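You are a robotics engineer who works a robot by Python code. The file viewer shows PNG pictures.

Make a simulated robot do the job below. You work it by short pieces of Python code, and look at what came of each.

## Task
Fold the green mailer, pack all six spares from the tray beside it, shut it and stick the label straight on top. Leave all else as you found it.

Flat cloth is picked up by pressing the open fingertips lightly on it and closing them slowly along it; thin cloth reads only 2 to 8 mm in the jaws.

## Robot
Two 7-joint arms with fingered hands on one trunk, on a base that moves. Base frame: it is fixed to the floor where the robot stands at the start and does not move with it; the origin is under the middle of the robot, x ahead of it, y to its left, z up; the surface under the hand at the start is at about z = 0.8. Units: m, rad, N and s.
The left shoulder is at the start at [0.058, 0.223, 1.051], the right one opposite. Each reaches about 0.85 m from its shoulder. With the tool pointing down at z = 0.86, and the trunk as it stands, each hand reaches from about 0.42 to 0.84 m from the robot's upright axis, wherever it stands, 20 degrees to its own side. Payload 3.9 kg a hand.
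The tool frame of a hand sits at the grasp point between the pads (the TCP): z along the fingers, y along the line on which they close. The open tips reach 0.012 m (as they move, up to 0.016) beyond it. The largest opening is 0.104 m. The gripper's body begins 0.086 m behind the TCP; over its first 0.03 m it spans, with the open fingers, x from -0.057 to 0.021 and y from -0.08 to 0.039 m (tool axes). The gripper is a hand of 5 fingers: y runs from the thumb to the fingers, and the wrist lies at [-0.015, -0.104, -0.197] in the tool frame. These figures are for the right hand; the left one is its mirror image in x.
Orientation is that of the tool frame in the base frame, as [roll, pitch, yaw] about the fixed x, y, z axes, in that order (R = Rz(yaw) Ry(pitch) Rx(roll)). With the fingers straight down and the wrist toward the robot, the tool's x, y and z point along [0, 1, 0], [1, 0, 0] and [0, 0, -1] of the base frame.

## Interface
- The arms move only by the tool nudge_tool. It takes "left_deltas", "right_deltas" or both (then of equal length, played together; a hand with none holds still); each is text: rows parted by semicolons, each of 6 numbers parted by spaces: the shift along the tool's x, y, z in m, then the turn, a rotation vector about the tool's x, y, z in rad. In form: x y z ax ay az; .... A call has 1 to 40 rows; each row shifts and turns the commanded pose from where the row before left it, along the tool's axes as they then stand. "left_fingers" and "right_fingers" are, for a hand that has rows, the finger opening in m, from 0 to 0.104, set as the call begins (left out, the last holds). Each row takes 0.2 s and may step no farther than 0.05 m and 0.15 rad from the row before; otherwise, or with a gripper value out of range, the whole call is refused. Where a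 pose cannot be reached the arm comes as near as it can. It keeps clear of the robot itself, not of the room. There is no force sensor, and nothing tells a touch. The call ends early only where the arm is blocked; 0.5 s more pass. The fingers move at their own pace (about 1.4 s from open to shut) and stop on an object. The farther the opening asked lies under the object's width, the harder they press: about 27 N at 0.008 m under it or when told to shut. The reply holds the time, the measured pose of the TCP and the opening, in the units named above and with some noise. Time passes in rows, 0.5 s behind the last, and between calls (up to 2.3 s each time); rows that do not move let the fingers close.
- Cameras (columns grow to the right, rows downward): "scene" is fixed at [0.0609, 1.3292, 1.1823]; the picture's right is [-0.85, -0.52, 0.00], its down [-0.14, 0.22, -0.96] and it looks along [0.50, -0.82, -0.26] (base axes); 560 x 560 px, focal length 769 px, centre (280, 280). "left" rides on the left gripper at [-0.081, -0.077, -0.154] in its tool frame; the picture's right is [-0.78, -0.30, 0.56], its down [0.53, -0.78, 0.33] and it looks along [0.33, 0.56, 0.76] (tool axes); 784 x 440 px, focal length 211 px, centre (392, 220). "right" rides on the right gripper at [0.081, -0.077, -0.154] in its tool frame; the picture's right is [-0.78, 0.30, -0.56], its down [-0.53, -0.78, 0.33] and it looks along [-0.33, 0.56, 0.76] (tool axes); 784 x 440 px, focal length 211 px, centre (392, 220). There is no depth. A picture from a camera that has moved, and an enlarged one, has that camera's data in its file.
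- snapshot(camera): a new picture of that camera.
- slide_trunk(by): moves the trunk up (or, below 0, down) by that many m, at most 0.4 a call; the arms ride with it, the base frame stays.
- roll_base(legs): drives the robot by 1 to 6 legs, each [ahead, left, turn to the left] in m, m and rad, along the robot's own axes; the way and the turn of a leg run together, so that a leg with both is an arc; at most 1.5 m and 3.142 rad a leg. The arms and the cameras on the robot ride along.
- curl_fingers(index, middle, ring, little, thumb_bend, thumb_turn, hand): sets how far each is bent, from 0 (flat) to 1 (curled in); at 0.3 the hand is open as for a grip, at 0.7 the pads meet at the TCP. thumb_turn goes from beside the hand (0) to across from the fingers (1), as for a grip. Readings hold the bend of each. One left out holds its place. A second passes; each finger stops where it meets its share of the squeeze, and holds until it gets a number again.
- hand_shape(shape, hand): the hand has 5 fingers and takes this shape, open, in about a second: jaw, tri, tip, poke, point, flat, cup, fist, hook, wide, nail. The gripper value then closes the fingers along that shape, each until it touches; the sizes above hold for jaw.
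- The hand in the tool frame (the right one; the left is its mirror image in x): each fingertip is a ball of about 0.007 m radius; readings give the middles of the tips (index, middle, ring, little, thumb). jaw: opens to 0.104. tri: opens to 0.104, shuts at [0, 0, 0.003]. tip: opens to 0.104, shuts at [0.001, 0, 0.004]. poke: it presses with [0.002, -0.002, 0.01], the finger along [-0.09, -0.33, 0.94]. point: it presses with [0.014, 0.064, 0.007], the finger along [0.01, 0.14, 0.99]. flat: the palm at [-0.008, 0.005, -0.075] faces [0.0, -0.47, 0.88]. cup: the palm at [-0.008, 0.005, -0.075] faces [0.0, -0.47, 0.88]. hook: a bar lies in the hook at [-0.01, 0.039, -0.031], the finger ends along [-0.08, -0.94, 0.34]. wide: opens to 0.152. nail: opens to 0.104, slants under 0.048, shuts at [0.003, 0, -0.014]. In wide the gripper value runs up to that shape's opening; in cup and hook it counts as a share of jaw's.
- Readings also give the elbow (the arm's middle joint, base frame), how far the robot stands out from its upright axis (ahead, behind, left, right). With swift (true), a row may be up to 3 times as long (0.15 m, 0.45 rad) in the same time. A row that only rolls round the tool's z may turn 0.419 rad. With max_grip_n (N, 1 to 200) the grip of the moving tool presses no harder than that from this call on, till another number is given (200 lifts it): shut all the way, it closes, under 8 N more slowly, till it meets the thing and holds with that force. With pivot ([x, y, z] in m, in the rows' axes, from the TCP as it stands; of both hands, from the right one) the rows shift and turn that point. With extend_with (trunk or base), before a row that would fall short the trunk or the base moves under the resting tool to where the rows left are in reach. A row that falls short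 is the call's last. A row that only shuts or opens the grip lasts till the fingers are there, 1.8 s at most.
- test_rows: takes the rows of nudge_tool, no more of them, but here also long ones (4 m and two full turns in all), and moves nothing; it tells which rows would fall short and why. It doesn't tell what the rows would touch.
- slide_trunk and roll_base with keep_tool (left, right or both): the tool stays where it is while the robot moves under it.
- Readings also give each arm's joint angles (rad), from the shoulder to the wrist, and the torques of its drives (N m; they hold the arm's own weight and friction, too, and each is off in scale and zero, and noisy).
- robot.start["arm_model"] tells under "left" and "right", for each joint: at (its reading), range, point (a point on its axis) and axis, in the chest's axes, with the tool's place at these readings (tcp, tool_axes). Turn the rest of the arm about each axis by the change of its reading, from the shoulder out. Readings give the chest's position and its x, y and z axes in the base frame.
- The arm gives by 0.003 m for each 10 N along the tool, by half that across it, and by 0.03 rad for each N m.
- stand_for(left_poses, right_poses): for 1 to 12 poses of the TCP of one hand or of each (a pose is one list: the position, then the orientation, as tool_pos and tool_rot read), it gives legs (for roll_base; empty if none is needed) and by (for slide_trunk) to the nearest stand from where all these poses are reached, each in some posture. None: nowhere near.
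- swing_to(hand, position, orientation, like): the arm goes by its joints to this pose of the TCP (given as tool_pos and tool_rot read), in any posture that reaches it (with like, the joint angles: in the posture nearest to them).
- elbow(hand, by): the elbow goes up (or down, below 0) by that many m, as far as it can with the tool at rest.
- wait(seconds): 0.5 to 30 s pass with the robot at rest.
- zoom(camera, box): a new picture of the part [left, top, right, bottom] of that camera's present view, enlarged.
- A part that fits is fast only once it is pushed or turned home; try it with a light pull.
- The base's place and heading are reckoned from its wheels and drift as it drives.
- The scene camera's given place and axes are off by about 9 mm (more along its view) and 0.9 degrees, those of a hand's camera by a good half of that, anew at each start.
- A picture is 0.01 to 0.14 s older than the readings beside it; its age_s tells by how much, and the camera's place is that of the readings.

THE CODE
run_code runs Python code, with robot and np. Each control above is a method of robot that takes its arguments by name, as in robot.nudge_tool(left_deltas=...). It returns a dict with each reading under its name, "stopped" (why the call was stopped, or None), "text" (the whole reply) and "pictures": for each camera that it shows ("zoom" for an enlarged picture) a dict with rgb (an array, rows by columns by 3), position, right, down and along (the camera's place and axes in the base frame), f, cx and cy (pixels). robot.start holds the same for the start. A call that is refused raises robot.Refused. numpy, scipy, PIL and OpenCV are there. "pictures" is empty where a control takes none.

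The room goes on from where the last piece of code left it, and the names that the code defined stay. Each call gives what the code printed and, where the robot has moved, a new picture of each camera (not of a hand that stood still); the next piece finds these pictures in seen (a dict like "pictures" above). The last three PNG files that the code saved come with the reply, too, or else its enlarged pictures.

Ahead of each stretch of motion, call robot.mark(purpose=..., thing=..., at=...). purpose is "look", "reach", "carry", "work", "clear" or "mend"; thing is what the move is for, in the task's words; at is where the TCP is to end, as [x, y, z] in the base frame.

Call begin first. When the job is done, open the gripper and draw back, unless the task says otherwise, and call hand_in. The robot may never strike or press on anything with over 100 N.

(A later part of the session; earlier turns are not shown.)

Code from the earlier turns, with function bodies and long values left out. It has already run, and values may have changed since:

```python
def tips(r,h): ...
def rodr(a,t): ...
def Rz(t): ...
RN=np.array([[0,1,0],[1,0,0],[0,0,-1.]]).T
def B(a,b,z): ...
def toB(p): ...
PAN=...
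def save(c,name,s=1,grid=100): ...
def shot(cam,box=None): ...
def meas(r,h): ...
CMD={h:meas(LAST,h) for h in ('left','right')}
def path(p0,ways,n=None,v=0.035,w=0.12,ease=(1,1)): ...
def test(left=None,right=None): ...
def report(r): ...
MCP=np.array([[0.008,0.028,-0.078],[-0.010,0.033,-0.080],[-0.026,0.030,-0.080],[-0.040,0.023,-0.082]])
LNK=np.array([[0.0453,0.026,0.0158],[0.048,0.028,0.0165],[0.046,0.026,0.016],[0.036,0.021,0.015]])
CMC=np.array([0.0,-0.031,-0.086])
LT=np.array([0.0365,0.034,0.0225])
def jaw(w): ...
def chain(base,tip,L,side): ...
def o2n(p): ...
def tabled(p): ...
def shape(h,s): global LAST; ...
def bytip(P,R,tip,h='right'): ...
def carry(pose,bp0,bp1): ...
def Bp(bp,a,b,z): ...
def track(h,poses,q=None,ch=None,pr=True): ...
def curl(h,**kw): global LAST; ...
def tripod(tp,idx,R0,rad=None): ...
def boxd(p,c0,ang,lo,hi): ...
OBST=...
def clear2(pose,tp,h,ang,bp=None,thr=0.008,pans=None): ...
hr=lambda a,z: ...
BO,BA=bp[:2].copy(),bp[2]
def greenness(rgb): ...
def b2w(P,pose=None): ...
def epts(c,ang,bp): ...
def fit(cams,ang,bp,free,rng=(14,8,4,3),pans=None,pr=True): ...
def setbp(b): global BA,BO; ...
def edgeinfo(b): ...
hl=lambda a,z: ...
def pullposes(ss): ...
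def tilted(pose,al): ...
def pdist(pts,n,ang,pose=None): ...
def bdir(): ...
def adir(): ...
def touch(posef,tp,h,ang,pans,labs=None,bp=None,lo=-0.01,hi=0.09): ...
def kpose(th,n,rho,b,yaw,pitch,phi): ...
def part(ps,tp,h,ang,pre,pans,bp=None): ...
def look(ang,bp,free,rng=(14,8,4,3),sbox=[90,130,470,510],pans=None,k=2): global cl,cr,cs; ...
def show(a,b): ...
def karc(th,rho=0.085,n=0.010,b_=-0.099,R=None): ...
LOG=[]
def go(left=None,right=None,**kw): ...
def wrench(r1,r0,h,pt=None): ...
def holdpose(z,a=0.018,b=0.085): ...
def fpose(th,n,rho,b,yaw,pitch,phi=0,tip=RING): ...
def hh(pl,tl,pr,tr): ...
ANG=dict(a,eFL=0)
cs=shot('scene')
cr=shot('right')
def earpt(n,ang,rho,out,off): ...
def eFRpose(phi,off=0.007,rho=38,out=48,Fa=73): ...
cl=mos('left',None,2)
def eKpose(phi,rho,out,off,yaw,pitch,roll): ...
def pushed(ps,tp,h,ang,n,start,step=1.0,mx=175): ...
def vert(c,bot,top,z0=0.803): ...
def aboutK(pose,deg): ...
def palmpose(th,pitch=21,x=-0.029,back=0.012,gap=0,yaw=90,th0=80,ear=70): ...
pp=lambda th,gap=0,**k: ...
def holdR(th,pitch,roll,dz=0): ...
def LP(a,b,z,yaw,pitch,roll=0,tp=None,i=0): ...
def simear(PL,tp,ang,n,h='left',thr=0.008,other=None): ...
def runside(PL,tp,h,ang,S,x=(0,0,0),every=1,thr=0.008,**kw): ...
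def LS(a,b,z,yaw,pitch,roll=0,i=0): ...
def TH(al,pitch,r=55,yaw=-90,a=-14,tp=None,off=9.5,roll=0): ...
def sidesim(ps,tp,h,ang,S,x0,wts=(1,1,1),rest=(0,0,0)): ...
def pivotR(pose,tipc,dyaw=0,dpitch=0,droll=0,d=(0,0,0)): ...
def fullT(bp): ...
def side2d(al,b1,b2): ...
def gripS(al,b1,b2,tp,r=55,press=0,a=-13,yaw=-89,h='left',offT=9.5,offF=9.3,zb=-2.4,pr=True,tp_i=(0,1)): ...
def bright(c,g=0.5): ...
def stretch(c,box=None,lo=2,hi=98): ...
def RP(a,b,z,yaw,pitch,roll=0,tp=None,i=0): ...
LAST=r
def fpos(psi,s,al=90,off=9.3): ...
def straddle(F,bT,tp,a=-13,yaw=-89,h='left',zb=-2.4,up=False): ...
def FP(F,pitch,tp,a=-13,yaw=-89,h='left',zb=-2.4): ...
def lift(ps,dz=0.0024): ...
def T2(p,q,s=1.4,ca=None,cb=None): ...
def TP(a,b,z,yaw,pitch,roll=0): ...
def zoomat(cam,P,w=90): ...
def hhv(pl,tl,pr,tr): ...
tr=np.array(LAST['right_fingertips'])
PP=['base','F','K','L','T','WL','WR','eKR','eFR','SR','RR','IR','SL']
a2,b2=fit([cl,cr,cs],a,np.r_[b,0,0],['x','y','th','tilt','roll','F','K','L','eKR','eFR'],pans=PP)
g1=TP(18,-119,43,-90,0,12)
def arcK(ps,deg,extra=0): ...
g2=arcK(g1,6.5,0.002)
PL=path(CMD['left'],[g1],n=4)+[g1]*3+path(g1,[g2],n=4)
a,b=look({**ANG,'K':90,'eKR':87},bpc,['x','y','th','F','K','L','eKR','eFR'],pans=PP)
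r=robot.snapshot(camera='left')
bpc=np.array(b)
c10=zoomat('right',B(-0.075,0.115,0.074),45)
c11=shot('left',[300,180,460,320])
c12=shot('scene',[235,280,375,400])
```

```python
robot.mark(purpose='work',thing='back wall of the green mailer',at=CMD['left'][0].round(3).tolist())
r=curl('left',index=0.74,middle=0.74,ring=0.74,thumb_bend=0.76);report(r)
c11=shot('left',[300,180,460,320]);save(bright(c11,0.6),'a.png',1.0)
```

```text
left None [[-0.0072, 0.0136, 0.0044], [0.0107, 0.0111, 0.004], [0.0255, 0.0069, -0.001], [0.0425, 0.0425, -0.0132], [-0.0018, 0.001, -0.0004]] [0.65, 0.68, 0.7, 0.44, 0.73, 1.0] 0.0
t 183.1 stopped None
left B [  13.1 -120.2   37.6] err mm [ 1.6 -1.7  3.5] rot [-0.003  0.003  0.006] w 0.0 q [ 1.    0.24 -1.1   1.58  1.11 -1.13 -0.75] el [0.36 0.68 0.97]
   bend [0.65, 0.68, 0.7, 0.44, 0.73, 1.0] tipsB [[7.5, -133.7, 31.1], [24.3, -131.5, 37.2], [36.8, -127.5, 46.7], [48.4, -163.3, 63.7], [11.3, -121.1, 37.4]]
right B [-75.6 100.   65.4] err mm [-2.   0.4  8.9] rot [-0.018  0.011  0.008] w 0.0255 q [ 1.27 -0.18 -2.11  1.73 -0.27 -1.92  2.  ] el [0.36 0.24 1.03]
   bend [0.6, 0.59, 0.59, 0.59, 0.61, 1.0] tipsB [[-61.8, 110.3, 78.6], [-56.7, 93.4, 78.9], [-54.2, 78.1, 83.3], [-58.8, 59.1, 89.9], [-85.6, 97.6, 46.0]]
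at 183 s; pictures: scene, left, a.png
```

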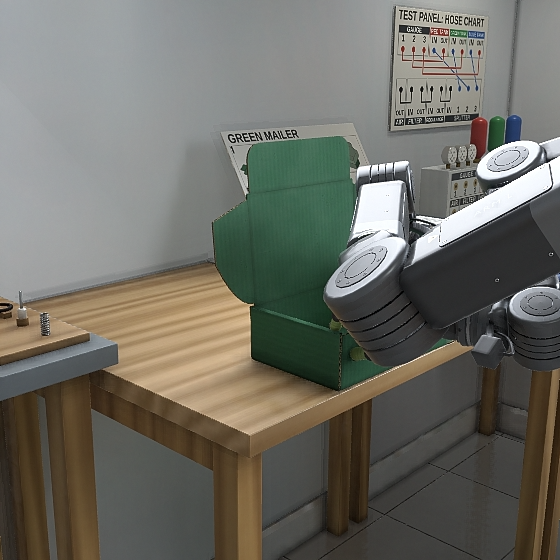

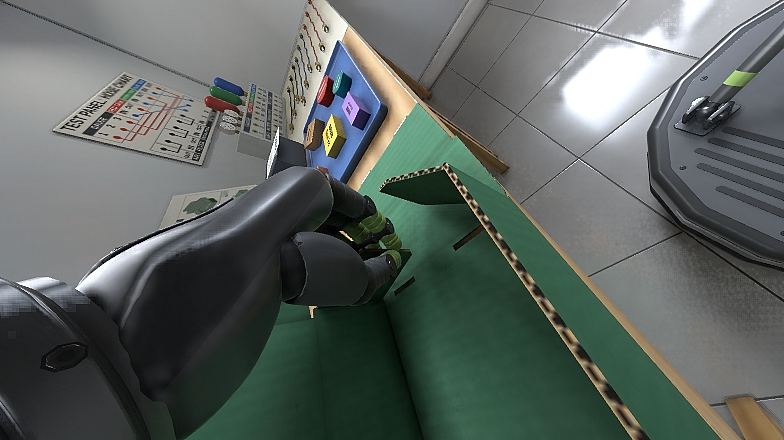

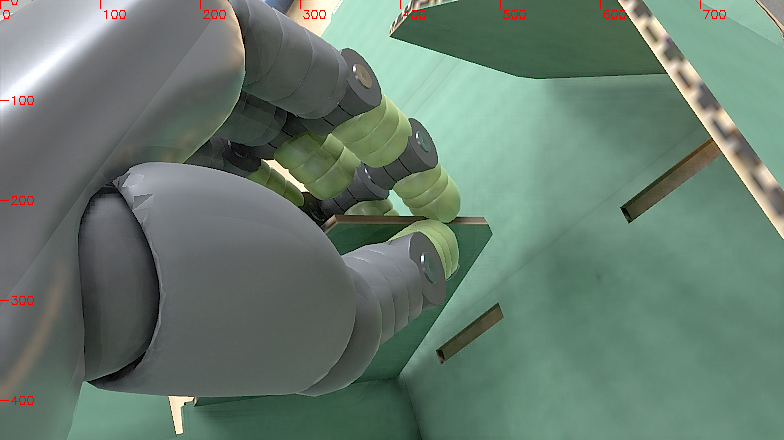

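```python
g3=arcK(CMD['left'],6,0.001)
print((toB(g3[0])*1000).round(1),hh(g3,jaw(0.003),meas(LAST,'right'),tr))
PL=path(CMD['left'],[g3],n=4)
robot.mark(purpose='work',thing='back wall of the green mailer',at=g3[0].round(3).tolist())
r=go(PL,None)
c10=zoomat('right',B(-0.075,0.115,0.074),45)
a,b=look({**ANG,'K':89,'eKR':80},bpc,['x','y','th','F','K','L','eKR','eFR'],pans=PP)
save(bright(c10,0.6),'b.png',1.3)
```

```text
[   8.4 -118.4   26.2] camera-palm 34
t 184.4 stopped None
left B [   7.6 -119.7   29.1] err mm [-0.8 -1.3  2.9] rot [-0.009 -0.002  0.009] w 0.0003 q [ 0.96  0.27 -1.12  1.66  1.   -1.06 -0.74] el [0.35 0.69 0.95]
   bend [0.69, 0.7, 0.71, 0.44, 0.75, 1.0] tipsB [[3.0, -129.1, 23.5], [19.1, -128.3, 30.8], [31.4, -125.0, 42.3], [40.8, -163.4, 57.8], [7.7, -115.4, 27.8]]
right B [-75.4 100.3  64.4] err mm [-1.7  0.7  7.9] rot [-0.019  0.009  0.007] w 0.0298 q [ 1.27 -0.18 -2.11  1.73 -0.27 -1.92  2.  ] el [0.36 0.24 1.03]
   bend [0.6, 0.59, 0.59, 0.59, 0.58, 1.0] tipsB [[-61.6, 110.6, 77.6], [-56.5, 93.7, 78.0], [-54.0, 78.4, 82.4], [-58.6, 59.3, 89.0], [-86.2, 97.8, 45.9]]
EXTRA ["left joints allow a turn about the tool's z of: [2.269, 0.0]"]
fit {'x': 0.5187, 'y': 0.4178, 'th': -0.2203, 'F': 89.6, 'K': 88.9, 'L': -0.4, 'eKR': 83.0, 'eFR': 44.6} n 621 inl 314 med 0.98
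centre depth 81.0 lateral -275.8 turn vs table -0.8
at 185 s; pictures: scene, right, left, a.png, c.png, b.png
```

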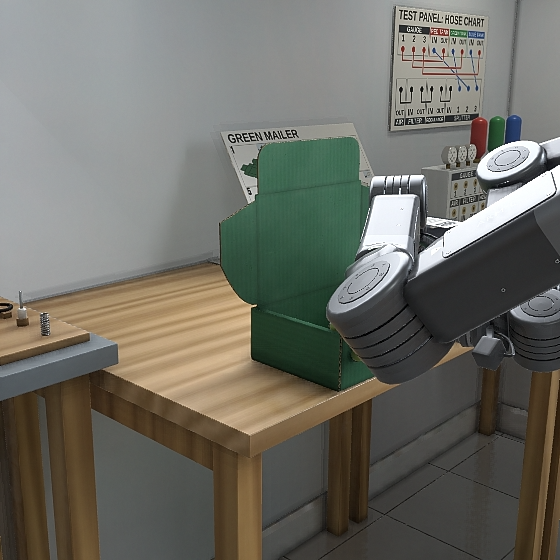

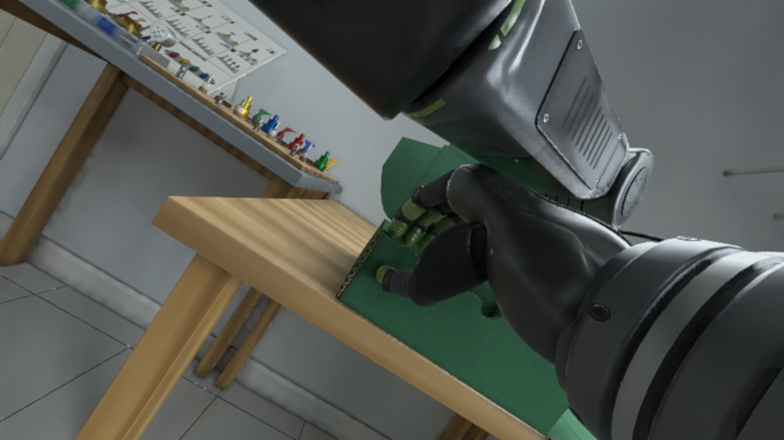

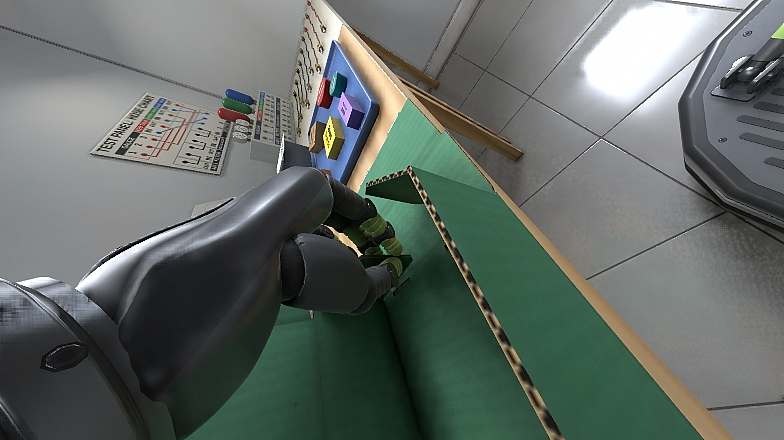

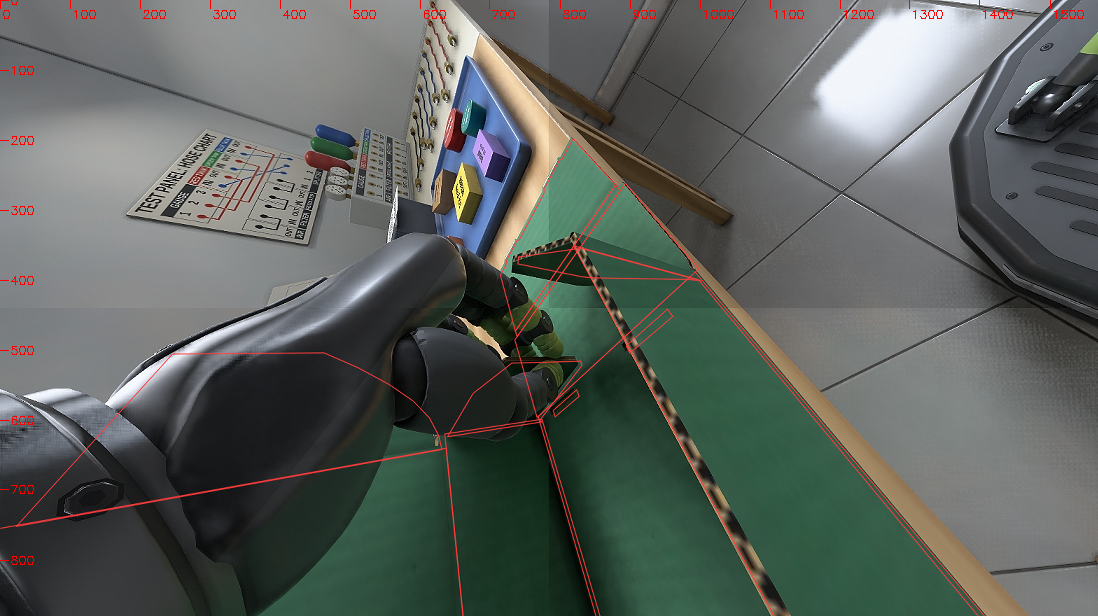

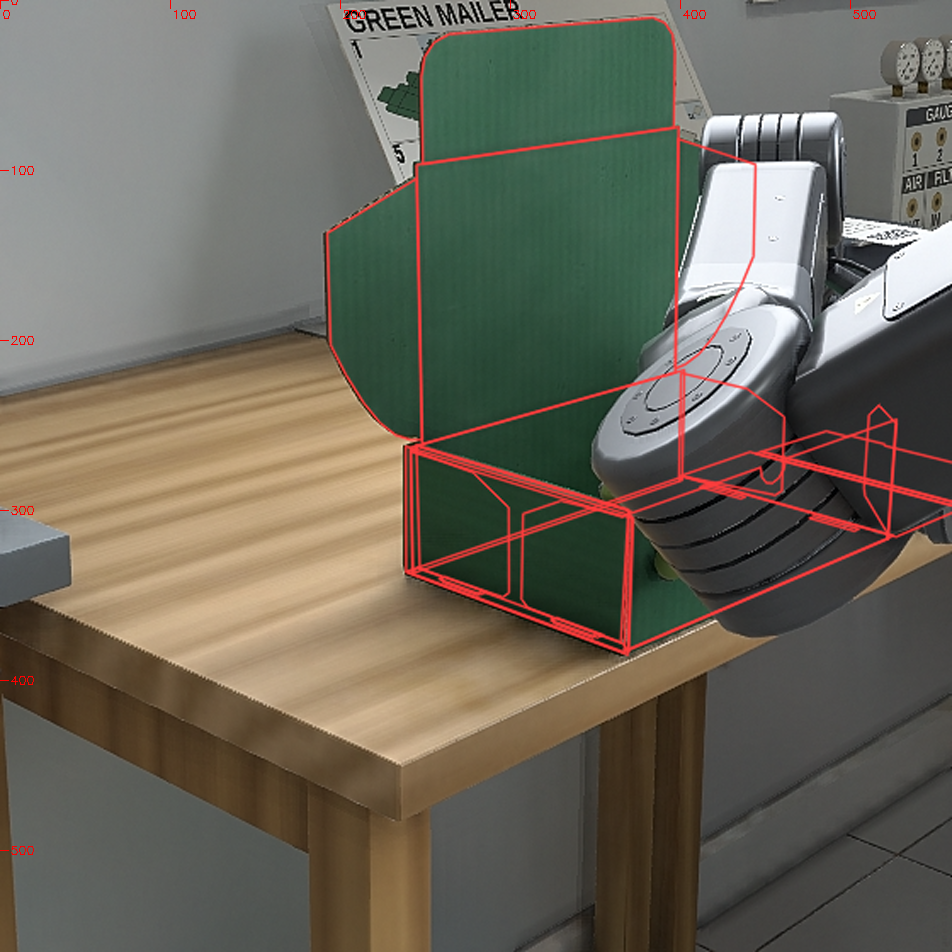

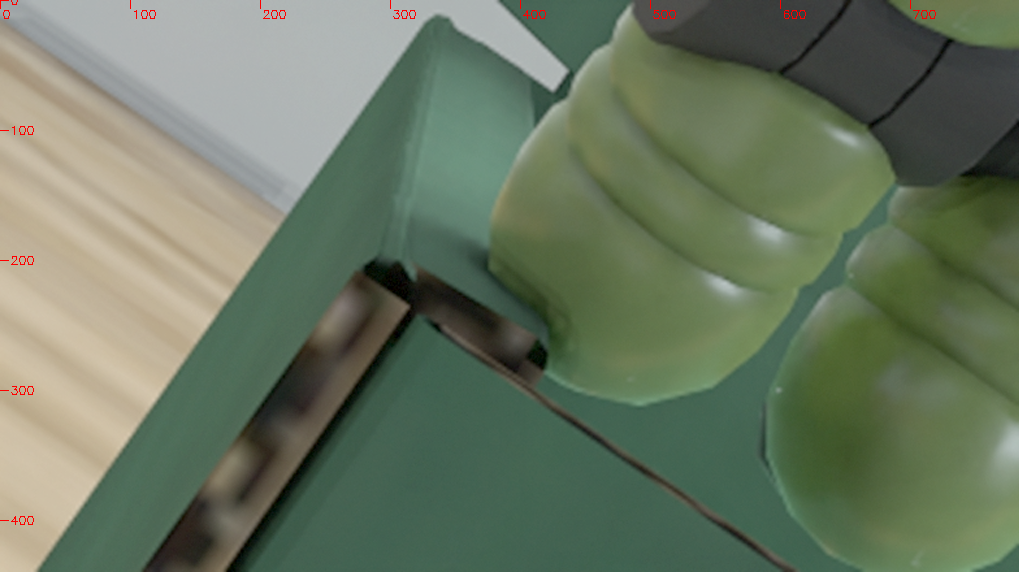

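```python
bpc=np.array(b);setbp(bpc);ANG.update(F=89,K=89,L=0,eKR=83,eFR=45,RL=86,IL=94)
def inv_ori(R):
    M=(Rz(BA)@RN).T@R
    y=Rz(-BA)@R[:,1];z=Rz(-BA)@R[:,2];x=Rz(-BA)@R[:,0]
    yaw=np.degrees(np.arctan2(-x[0],x[1]));pitch=np.degrees(np.arctan2(y[2],-z[2]));roll=np.degrees(np.arcsin(x[2]))
    return np.round([yaw,pitch,roll])
for r_ in LOG:
    if 85<r_['time']<152:
        p,R=meas(r_,'left');t=toB(tips(r_,'left'))*1000
        print(r_['time'],inv_ori(R),r_['left_gripper_width'],'idx',t[0].round(0),'thumb',t[4].round(0))
print(PAN['WR'],PAN['eKR'],PAN['eFR'])
for k in OBST: print(k,OBST[k])
print(MCP,LNK,CMC,LT)
for w in (0.104,0.08,0.055,0.03): print(w,(np.array(chain(MCP[1],jaw(w)[1],LNK[1],1))*1000).round(0).tolist(),(np.array(chain(CMC,jaw(w)[4],LT,-1))*1000).round(0).tolist())
```

```text
85.3 [-90.  -2.  -2.] 0.1212 idx [-14. -75.   8.] thumb [-8. 61.  9.]
97.4 [-90.  -2.  -2.] 0.1211 idx [-14. -75.   8.] thumb [-8. 61.  9.]
102.7 [-89.  -3.  -2.] 0.1235 idx [-18.  -6.  10.] thumb [-12. 132.   9.]
105.3 [-89.  -3.  -2.] 0.1238 idx [-18.  -6.  10.] thumb [-12. 132.   9.]
106.9 [-89.  -3.  -2.] 0.124 idx [-18.  -6.  10.] thumb [-13. 134.   9.]
110.8 [-51.  33.  -0.] 0.0211 idx [ 3. 67. 36.] thumb [-11.  94.  18.]
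114.4 [-48.  33.  -0.] 0.0211 idx [-70.  63.  40.] thumb [-86.  89.  22.]
120.2 [-32.  54.  -0.] 0.0554 idx [-92. 173.  54.] thumb [-124.  199.   -1.]
121.9 [-32.  54.  -0.] 0.0553 idx [-92. 172.  52.] thumb [-124.  198.   -4.]
126.2 [-88.  48.   0.] 0.0551 idx [-34.  62. 110.] thumb [-30. 110.  59.]
128.9 [-93.  31.   0.] 0.0545 idx [-20.  55.  93.] thumb [-11. 114.  59.]
130.1 [-93.  36.   0.] 0.0443 idx [-19.  64.  93.] thumb [-10. 112.  59.]
131.7 [-93.  39.   0.] 0.034 idx [-18.  73.  90.] thumb [-11. 108.  63.]
134.0 [-93.  39.   0.] 0.0407 idx [-17.  67.  91.] thumb [ -9. 109.  58.]
135.3 [-93.  39.   0.] 0.0407 idx [-19.  70.  94.] thumb [-11. 113.  59.]
140.8 [-93.  39.   0.] 0.0403 idx [-18.  71.  92.] thumb [ -9. 114.  57.]
143.9 [-92.  39.   0.] 0.0403 idx [-18.  71.  92.] thumb [ -9. 114.  57.]
145.2 [-92.  39.   0.] 0.0401 idx [-18.  71.  92.] thumb [-10. 114.  57.]
147.7 [-92.  39.   0.] 0.0403 idx [-18.  71.  92.] thumb [-10. 115.  57.]
('L', ((0, -107), (-1, 0)), [(289.5, -107), (269, -169), (212, -169), (195, -159.5), (178, -148), (165, -137), (156, -126), (151, -115), (149.5, -107)]) ('K', ((0, -115.5), (-1, 0)), [(145.2, -115.5), (142.3, -162), (129, -187.5), (83, -187.5), (79.5, -183), (79.5, -119), (76.3, -115.5)]) ('F', ((0, -115.5), (-1, 0)), [(-145.2, -115.5), (-142.3, -162), (-129, -187.5), (-83, -187.5), (-79.5, -183), (-79.5, -119), (-76.3, -115.5)])
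tray (array([0.4128, 0.1226, 0.8   ]), np.float64(-0.1832595714594046), [0, -0.33, 0], [0.23, 0, 0.018])
spares (array([0.4128, 0.1226, 0.8   ]), np.float64(-0.1832595714594046), [0.02, -0.3, 0], [0.21, -0.034, 0.028])
ntable (array([0.7178, 0.6685, 0.8   ]), np.float64(-0.2071403995019341), [0, 0, 0.0], [0.4, 0.8, 0.052])
nitems (array([0.7178, 0.6685, 0.8   ]), np.float64(-0.2071403995019341), [0.03, 0.02, 0.0], [0.4, 0.8, 0.15])
board (array([0.8119, 0.1461, 0.8   ]), np.float64(-0.1832595714594046), [0, -0.42, 0], [0.25, 0, 0.06])
board2 (array([0.8119, 0.1461, 0.8   ]), np.float64(-0.1832595714594046), [0.03, -0.42, 0], [0.25, 0, 0.3])
disp (array([ 0.6189, -0.1062,  0.8   ]), np.float64(-0.2071403995019341), [0, -0.14, 0], [0.15, 0, 0.09])
[[ 0.008  0.028 -0.078]
 [-0.01   0.036 -0.083]
 [-0.026  0.031 -0.081]
 [-0.04   0.023 -0.082]] [[0.0453 0.026  0.0158]
 [0.05   0.03   0.017 ]
 [0.047  0.028  0.016 ]
 [0.036  0.021  0.015 ]] [ 0.    -0.031 -0.086] [0.0365 0.034  0.0225]
0.104 [[-10.0, 36.0, -83.0], [-11.0, 64.0, -42.0], [-11.0, 65.0, -12.0], [-11.0, 59.0, 4.0]] [[0.0, -31.0, -86.0], [0.0, -47.0, -53.0], [0.0, -56.0, -21.0], [1.0, -59.0, 2.0]]
0.08 [[-10.0, 36.0, -83.0], [-11.0, 61.0, -40.0], [-11.0, 56.0, -10.0], [-11.0, 47.0, 4.0]] [[0.0, -31.0, -86.0], [0.0, -48.0, -54.0], [0.0, -52.0, -20.0], [0.0, -47.0, 2.0]]
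0.055 [[-10.0, 36.0, -83.0], [-11.0, 55.0, -37.0], [-11.0, 46.0, -8.0], [-11.0, 34.0, 4.0]] [[0.0, -31.0, -86.0], [0.0, -45.0, -52.0], [0.0, -43.0, -19.0], [0.0, -35.0, 2.0]]
0.03 [[-10.0, 36.0, -83.0], [-11.0, 47.0, -34.0], [-11.0, 35.0, -7.0], [-11.0, 22.0, 4.0]] [[0.0, -31.0, -86.0], [0.0, -40.0, -51.0], [0.0, -34.0, -17.0], [0.0, -23.0, 3.0]]
at 185 s; pictures: none, as the robot has not moved
```

```python
piv=tips(LAST,'right')[0];piv[2]=0.8
def rotz(ps,c,deg):
    Q=Rz(np.radians(deg));return (c+Q@(ps[0]-c),Q@ps[1])
g4=rotz(CMD['left'],piv,-6.8)
PL=path(CMD['left'],[rotz(CMD['left'],piv,-3.4),g4],n=5)
rr=rotz(CMD['right'],piv,-2);rr=(rr[0]+[0,0,0.002],rr[1])
PR=path(CMD['right'],[rr],n=5)
print(hh(g4,jaw(0.0),meas(LAST,'right'),tr))
test(PL,PR)
bn=np.r_[(piv+Rz(np.radians(-6.5))@(np.r_[bpc[:2],0.8]-piv))[:2],bpc[2]-np.radians(6.5)];edgeinfo(bn)
print([(toB(OBST['tray'][0]+Rz(OBST['tray'][1])@np.array(v))*1000).round(0) for v in ([0,0,0],[0.23,0,0])])
```

```text
camera-palm 25
every row is in reach
left fingertips at the last pose, as now bent (base frame): [[0.467, 0.291, 0.824], [0.482, 0.288, 0.831], [0.497, 0.286, 0.842], [0.494, 0.245, 0.858], [0.476, 0.303, 0.828]]
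right fingertips at the last pose, as now bent (base frame): [[0.484, 0.537, 0.872], [0.485, 0.52, 0.872], [0.483, 0.504, 0.876], [0.475, 0.488, 0.884], [0.457, 0.53, 0.84]]
centre depth 68.1 lateral -281.8 turn vs table -7.3
[array([ -39., -311.,    0.]), array([ 191., -303.,    0.])]
at 185 s; pictures: scene
```

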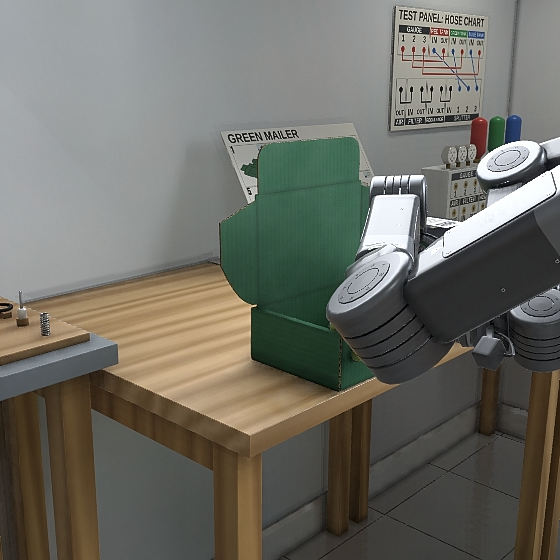

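```python
robot.mark(purpose='carry',thing='green mailer',at=g4[0].round(3).tolist())
r=go(PL,PR)
a,b=look(ANG,bn,['x','y','th','F','K','L','eKR','eFR','WR'],pans=PP)
```

```text
t 185.9 stopped None
left B [ -17.8 -128.    29.7] err mm [-0.4 -2.2  3.5] rot [ 0.001 -0.006  0.012] w 0.0 q [ 0.95  0.3  -1.15  1.72  1.06 -1.08 -0.82] el [0.35 0.7  0.96]
   bend [0.69, 0.7, 0.71, 0.44, 0.74, 1.0] tipsB [[-23.5, -136.8, 24.0], [-7.8, -136.7, 31.2], [6.9, -135.3, 43.3], [13.0, -175.8, 59.1], [-18.3, -124.7, 29.8]]
right B [-75.6 100.5  64.5] err mm [-2.5  1.3  6. ] rot [-0.013  0.012  0.005] w 0.0282 q [ 1.15 -0.14 -2.    1.71 -0.41 -1.9   1.85] el [0.34 0.23 0.99]
   bend [0.6, 0.59, 0.59, 0.59, 0.59, 1.0] tipsB [[-60.7, 108.7, 78.6], [-56.8, 93.4, 78.0], [-54.6, 78.0, 82.4], [-59.8, 59.1, 89.1], [-87.5, 97.6, 44.7]]
EXTRA ["left joints allow a turn about the tool's z of: [2.094, -0.175]", "right joints allow a turn about the tool's z of: [0.698, -0.524]"]
fit {'x': 0.5039, 'y': 0.417, 'th': -0.3311, 'F': 90.0, 'K': 88.1, 'L': 1.3, 'eKR': 80.1, 'eFR': 43.2, 'WR': -385.3} n 630 inl 306 med 1.02
centre depth 66.6 lateral -279.7 turn vs table -7.1
at 186 s; pictures: scene, left, a.png, b.png, c.png
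```

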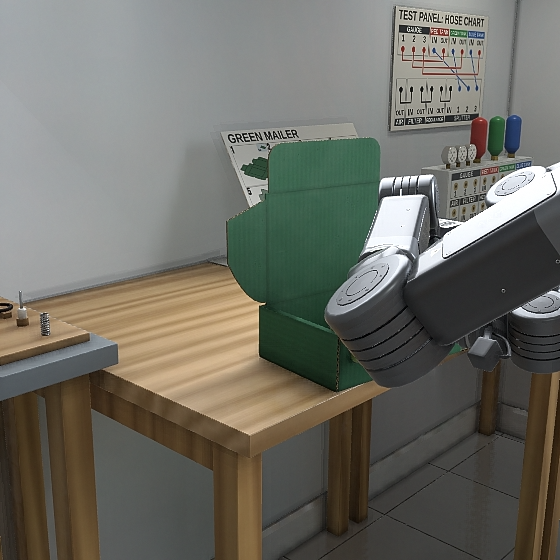

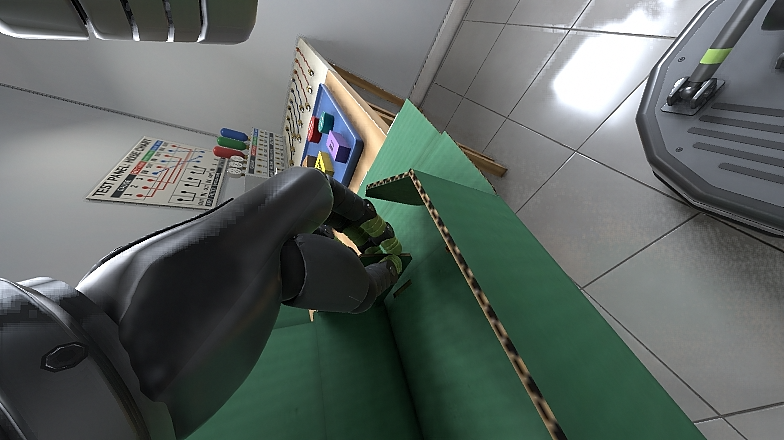

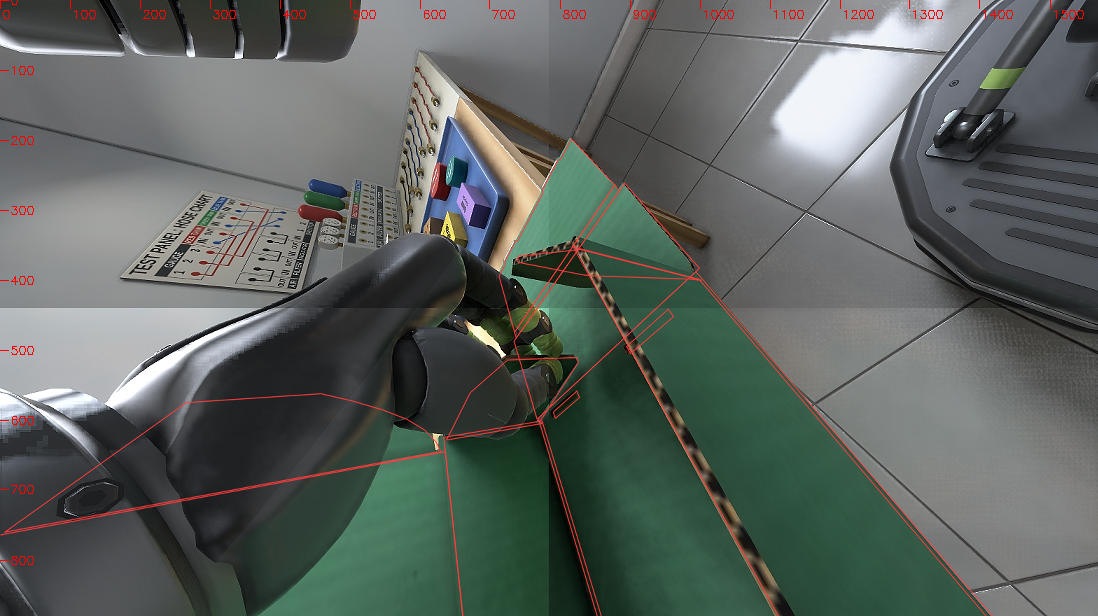

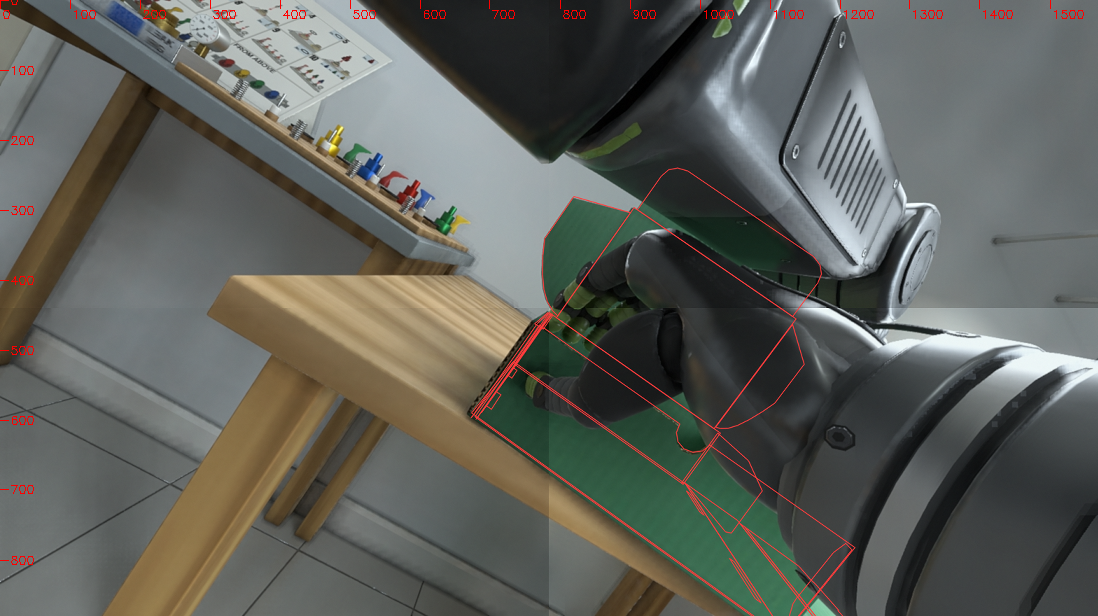

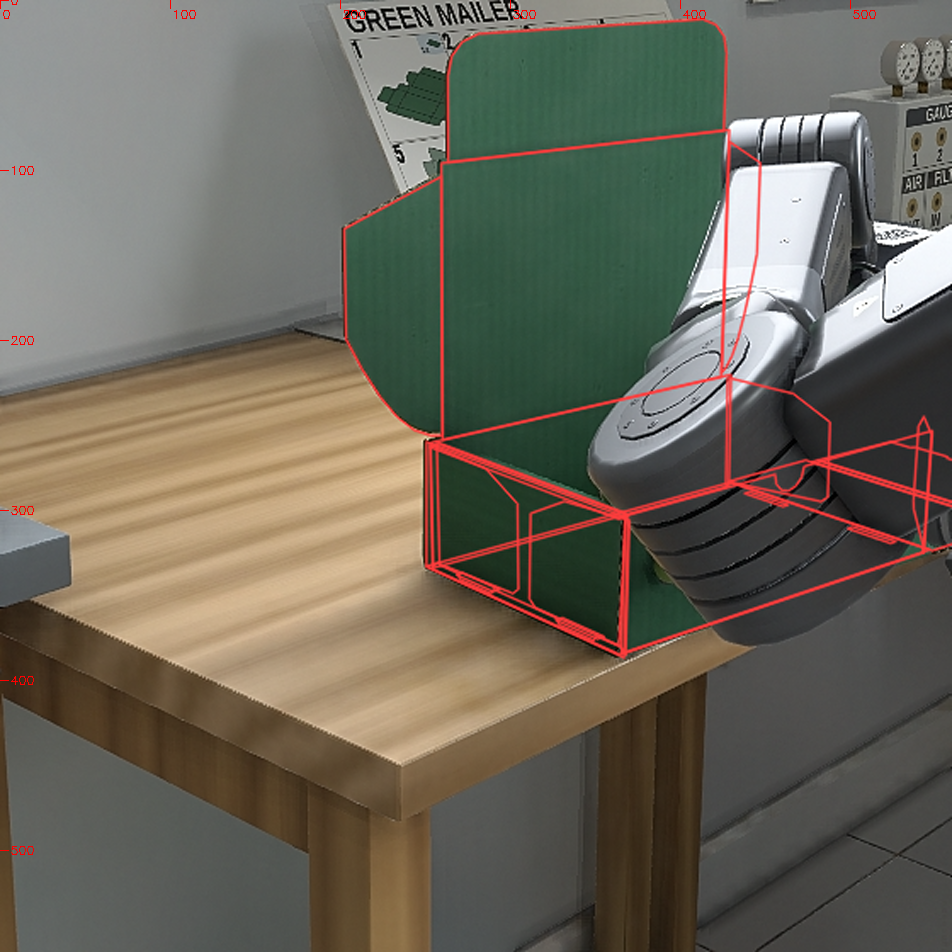

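```python
bpc=np.array(b);setbp(bpc);ANG.update(F=89,K=86,L=0.5,eKR=57,eFR=44,WR=11)
pr_=meas(LAST,'right');tr=np.array(LAST['right_fingertips'])
J36=jaw(0.036)
W=[TP(5,-136,35,-90,0,14),TP(-8,-159,37,-90,0,6),TP(-25,-158,37,-90,0,2),TP(-20,-132,37,-90,2,0),TP(-16,-107,37,-90,6,0)]
PL=path(CMD['left'],W,v=0.006,w=0.05)
PLl=[lift(p,0.002) for p in PL]
print(toB(CMD['left'][0])*1000)
simear(PLl[4:],J36,ANG,'eFR',other=(pr_,tr));print()
_=simear(PLl[4:],J36,ANG,'eKR',thr=0.0)
```

```text
[  10.3337 -121.284    26.18  ]
[  -1. -163.   32.] eFR 44.0 index2 1 12.2 at [55. 91.] ['eKR:middle3- -0.0'] camera-palm 63
[  -3. -169.   33.] eFR 44.0 index2 1 14.0 at [52. 94.] ['eKR:middle3- 6.1'] camera-palm 71
[  -6. -175.   34.] eFR 44.0 index3 1 14.0 at [31. 92.] [] camera-palm 78
[  -9. -180.   34.] eFR 44.0 index3 1 14.0 at [32. 94.] [] camera-palm 84
[ -13. -183.   35.] eFR 44.0 index3 -1 13.4 at [32. 93.] [] camera-palm 89
[ -19. -185.   35.] eFR 44.0 index3 -1 10.8 at [33. 90.] [] camera-palm 92
[ -26. -185.   35.] eFR 44.0 index3 -1 8.5 at [33. 85.] [] camera-palm 93
[ -31. -183.   35.] eFR 44.0 index3 -1 7.0 at [33. 81.] [] camera-palm 93
[ -31. -179.   35.] eFR 44.0 index3 -1 3.5 at [33. 78.] [] camera-palm 89
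[ -30. -174.   36.] eFR 46.0 index3 -1 0.4 at [34. 74.] [] camera-palm 83
[ -29. -167.   36.] eFR 51.0 index3 -1 0.6 at [34. 70.] ['eKR:little3- 4.9'] camera-palm 77
[ -27. -161.   36.] eFR 56.0 index3 -1 0.4 at [34. 67.] ['eKR:little3- -1.7'] camera-palm 71
[ -26. -155.   36.] eFR 64.0 middle3 -1 0.3 at [34. 79.] ['eKR:little3- -6.6'] camera-palm 65
[ -25. -149.   37.] eFR 70.0 middle3 -1 0.6 at [34. 77.] ['eKR:little3+ -7.9'] camera-palm 58
[ -24. -144.   37.] eFR 75.0 middle3 -1 0.7 at [34. 75.] ['eKR:little3+ -4.5'] camera-palm 51
[ -23. -138.   38.] eFR 80.0 middle3 -1 1.1 at [35. 74.] ['eKR:little3+ -1.2'] camera-palm 45
[ -22. -134.   38.] eFR 83.0 middle3 -1 0.6 at [35. 73.] ['eKR:little2+ 1.6'] camera-palm 40
[ -22. -132.   38.] eFR 85.0 middle3 -1 1.1 at [35. 73.] ['eKR:little2+ 2.9'] camera-palm 38

[  -1. -163.   32.] eKR 58.0 middle3 -1 0.7 at [30. 78.] [] 
[  -3. -169.   33.] eKR 58.0 middle3 -1 6.8 at [31. 83.] [] 
[  -6. -175.   34.] eKR 58.0 middle3 -1 13.4 at [31. 89.] [] 
[  -9. -180.   34.] eKR 58.0 ring3 -1 18.9 at [38. 82.] [] 
[ -13. -183.   35.] eKR 58.0 ring3 -1 21.8 at [37. 87.] [] 
[ -19. -185.   35.] eKR 58.0 ring3 -1 23.4 at [36. 92.] [] 
[ -26. -185.   35.] eKR 58.0 little3 -1 23.4 at [51. 88.] [] 
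[ -31. -183.   35.] eKR 58.0 little3 -1 21.9 at [50. 90.] [] 
[ -31. -179.   35.] eKR 58.0 little3 -1 18.1 at [49. 88.] [] 
[ -30. -174.   36.] eKR 58.0 little3 -1 12.5 at [49. 84.] ['eFR:index3- -1.9'] 
[ -29. -167.   36.] eKR 58.0 little3 -1 5.9 at [49. 79.] ['eFR:index3- -7.8'] 
[ -27. -161.   36.] eKR 59.0 little3 -1 0.6 at [49. 74.] ['eFR:index3+ -7.9'] 
[ -26. -155.   36.] eKR 63.0 little3 -1 0.7 at [49. 69.] ['eFR:index2+ -7.3'] 
[ -25. -149.   37.] eKR 69.0 ring3 -1 0.7 at [34. 78.] ['eFR:index2+ -3.0'] 
[ -24. -144.   37.] eKR 74.0 ring3 -1 0.1 at [35. 75.] [] 
[ -23. -138.   38.] eKR 79.0 ring3 -1 0.7 at [35. 72.] [] 
[ -22. -134.   38.] eKR 82.0 ring3 -1 0.2 at [36. 70.] [] 
[ -22. -132.   38.] eKR 84.0 ring3 -1 0.7 at [36. 69.] []
at 186 s; pictures: none, as the robot has not moved
```

```python
W=[TP(5,-136,35,-90,0,14),TP(-8,-159,37,-90,0,6),TP(-25,-159,37,-90,0,2),TP(-19,-132,37,-90,2,0),TP(-14,-106,37,-90,6,0)]
PL=[CMD['left']]+path(CMD['left'],W,n=11)
test(PL,None)
robot.mark(purpose='work',thing='right ears of the green mailer',at=W[-1][0].round(3).tolist())
r=go(PL,None,left_fingers=0.036)
a,b=look({**ANG,'eKR':85,'eFR':85},bpc,['x','y','th','F','K','L','eKR','eFR'],pans=PP)
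c11=shot('left',[300,160,480,320]);save(bright(c11,0.6),'b.png',1.2)
```

```text
every row is in reach
left fingertips at the last pose, as now bent (base frame): [[0.447, 0.312, 0.837], [0.464, 0.31, 0.837], [0.482, 0.307, 0.842], [0.485, 0.266, 0.856], [0.456, 0.323, 0.839]]
t 189.9 stopped None
left B [ -13.7 -107.2   38.7] err mm [ 0.3 -1.2  1.7] rot [ 0.003 -0.001 -0.001] w 0.0376 q [ 0.99  0.26 -1.04  1.51  1.47 -1.3  -0.84] el [0.35 0.68 0.97]
   bend [0.57, 0.56, 0.56, 0.56, 0.56, 1.0] tipsB [[-18.7, -133.0, 37.0], [-3.1, -132.1, 37.7], [14.3, -133.1, 42.1], [29.1, -133.7, 53.6], [-13.1, -83.1, 33.3]]
right B [-72.1  97.9  65.6] err mm [-2.2  1.8  7.1] rot [-0.015  0.008  0.005] w 0.0275 q [ 1.15 -0.14 -2.    1.71 -0.41 -1.9   1.85] el [0.34 0.23 0.99]
   bend [0.59, 0.59, 0.59, 0.59, 0.59, 1.0] tipsB [[-58.3, 107.7, 79.8], [-52.7, 93.0, 79.1], [-48.9, 77.9, 83.6], [-52.0, 58.6, 90.3], [-83.2, 94.1, 46.6]]
EXTRA ["left joints allow a turn about the tool's z of: [2.269, -1.396]"]
fit {'x': 0.5029, 'y': 0.4163, 'th': -0.3509, 'F': 90.7, 'K': 85.5, 'L': -1.7, 'eKR': 82.0, 'eFR': 76.7} n 646 inl 354 med 0.88
centre depth 65.8 lateral -280.6 turn vs table -8.2
at 190 s; pictures: scene, left, a.png, c.png, b.png
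```

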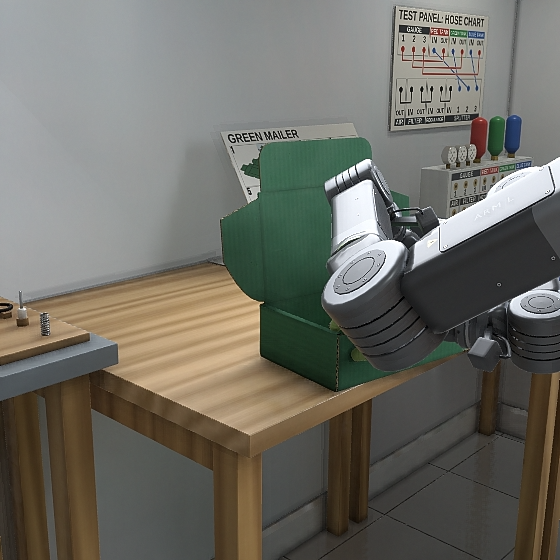

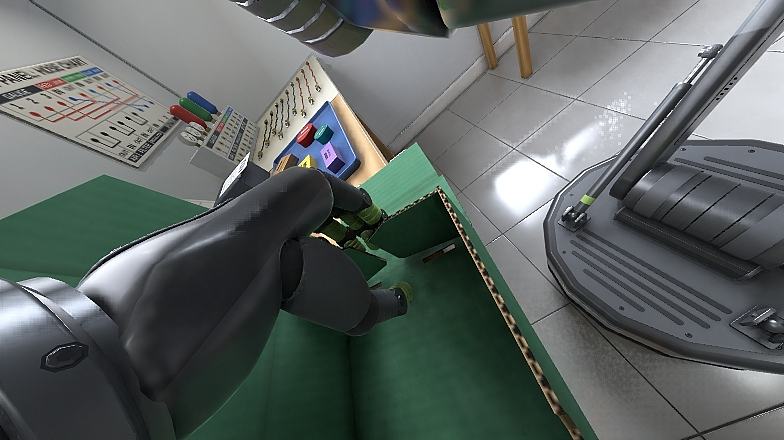

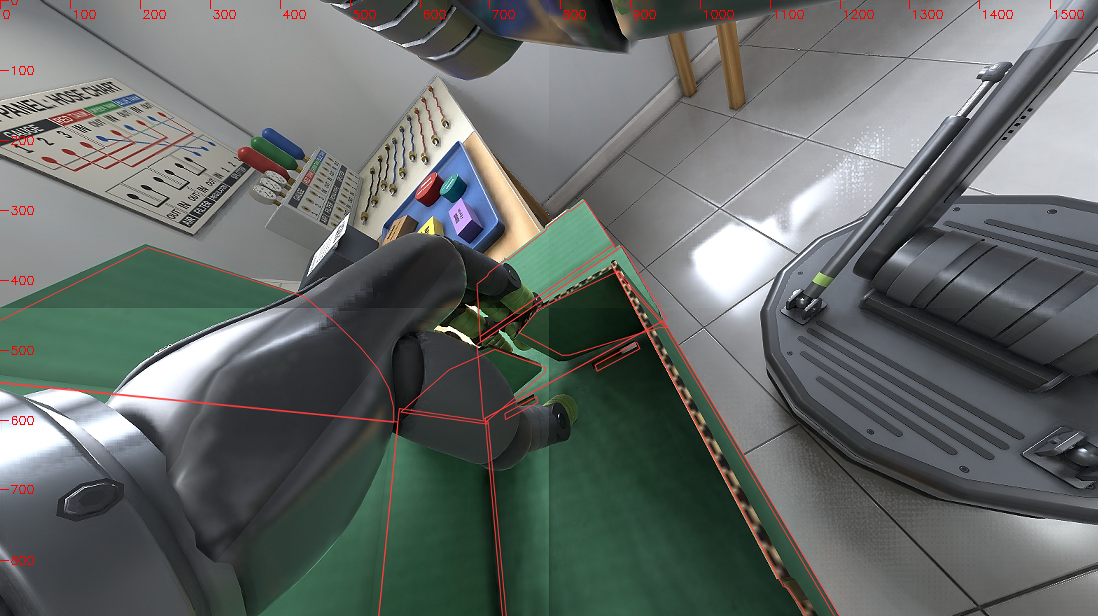

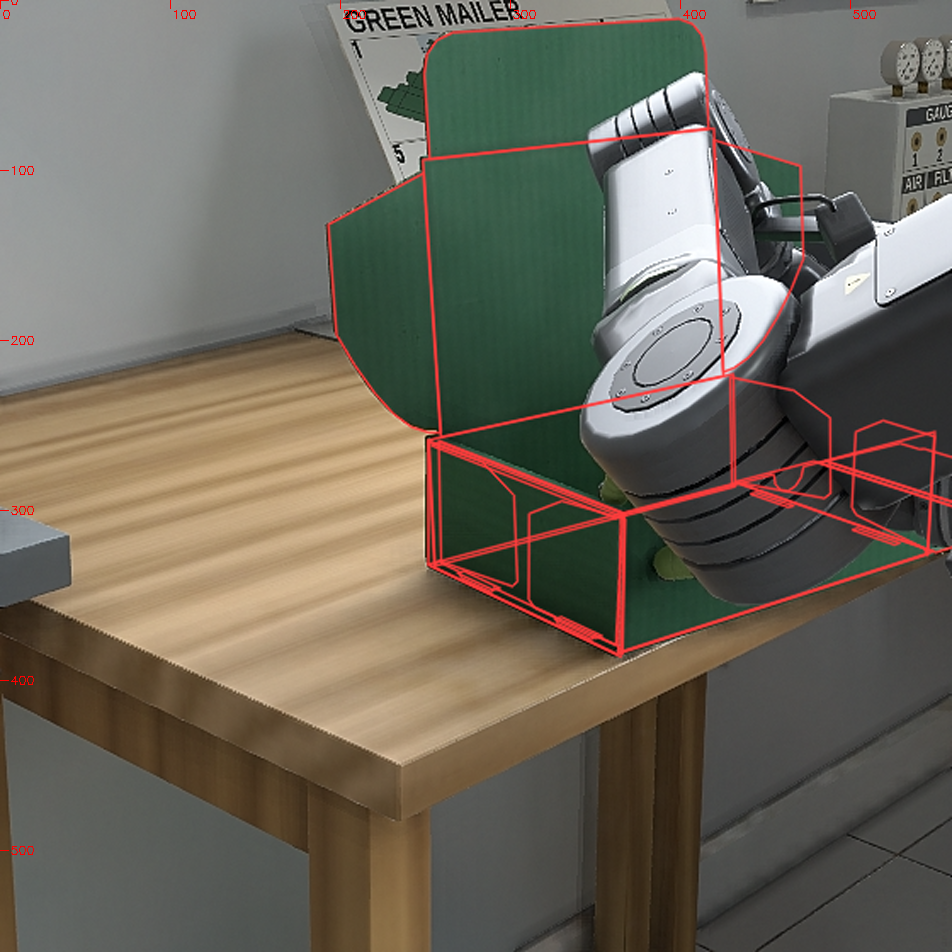

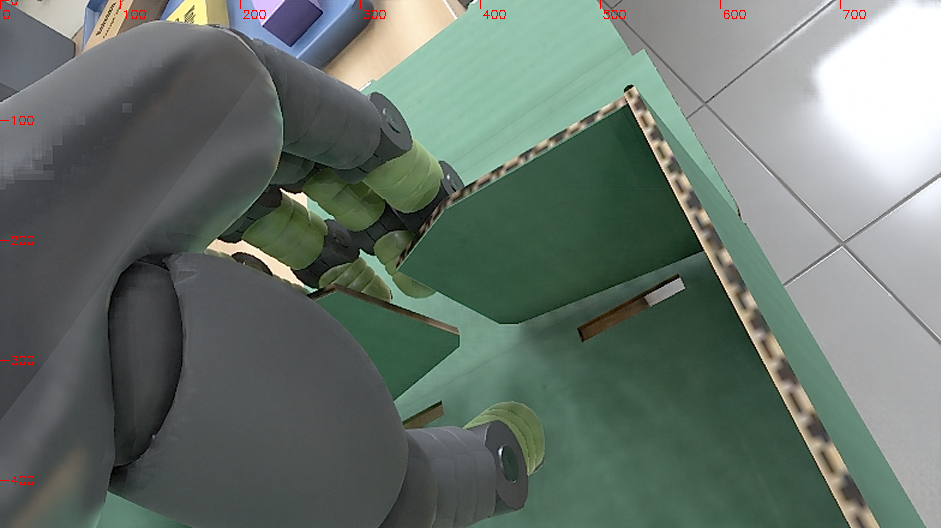

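```python
bpc=np.array(b);setbp(bpc);ANG.update(F=90,K=85.5,L=-1,eKR=82,eFR=78)
robot.mark(purpose='work',thing='right ears of the green mailer',at=CMD['left'][0].round(3).tolist())
r=curl('left',index=0.75,middle=0.71,ring=0.71,little=0.68,thumb_bend=0.76);report(r)
c11=shot('left',[300,160,480,320]);save(bright(c11,0.6),'b.png',1.2)
```

```text
left None [[-0.0065, 0.0125, 0.0022], [0.01, 0.003, 0.0023], [0.028, 0.0055, -0.0006], [0.0422, 0.013, -0.0121], [-0.0048, 0.0021, 0.0001]] [0.67, 0.72, 0.71, 0.68, 0.75, 1.0] 0.0
t 191.3 stopped None
left B [ -10.5 -106.7   38.5] err mm [ 0.7 -1.4  1.5] rot [ 0.003 -0.001 -0.001] w 0.0 q [ 0.99  0.26 -1.04  1.51  1.47 -1.3  -0.84] el [0.35 0.68 0.97]
   bend [0.67, 0.72, 0.71, 0.68, 0.75, 1.0] tipsB [[-16.8, -119.5, 37.6], [-0.5, -109.7, 36.5], [17.6, -111.5, 39.6], [31.9, -117.5, 51.8], [-15.3, -108.9, 38.6]]
right B [-73.   97.2  65.3] err mm [-2.   1.5  6.8] rot [-0.01   0.008  0.004] w 0.0282 q [ 1.15 -0.14 -2.    1.71 -0.41 -1.9   1.85] el [0.34 0.23 0.99]
   bend [0.59, 0.59, 0.59, 0.59, 0.59, 1.0] tipsB [[-59.4, 108.7, 79.5], [-53.5, 92.7, 78.7], [-49.4, 77.7, 83.2], [-52.0, 58.3, 90.0], [-84.2, 93.1, 46.3]]
at 191 s; pictures: scene, left, b.png
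```

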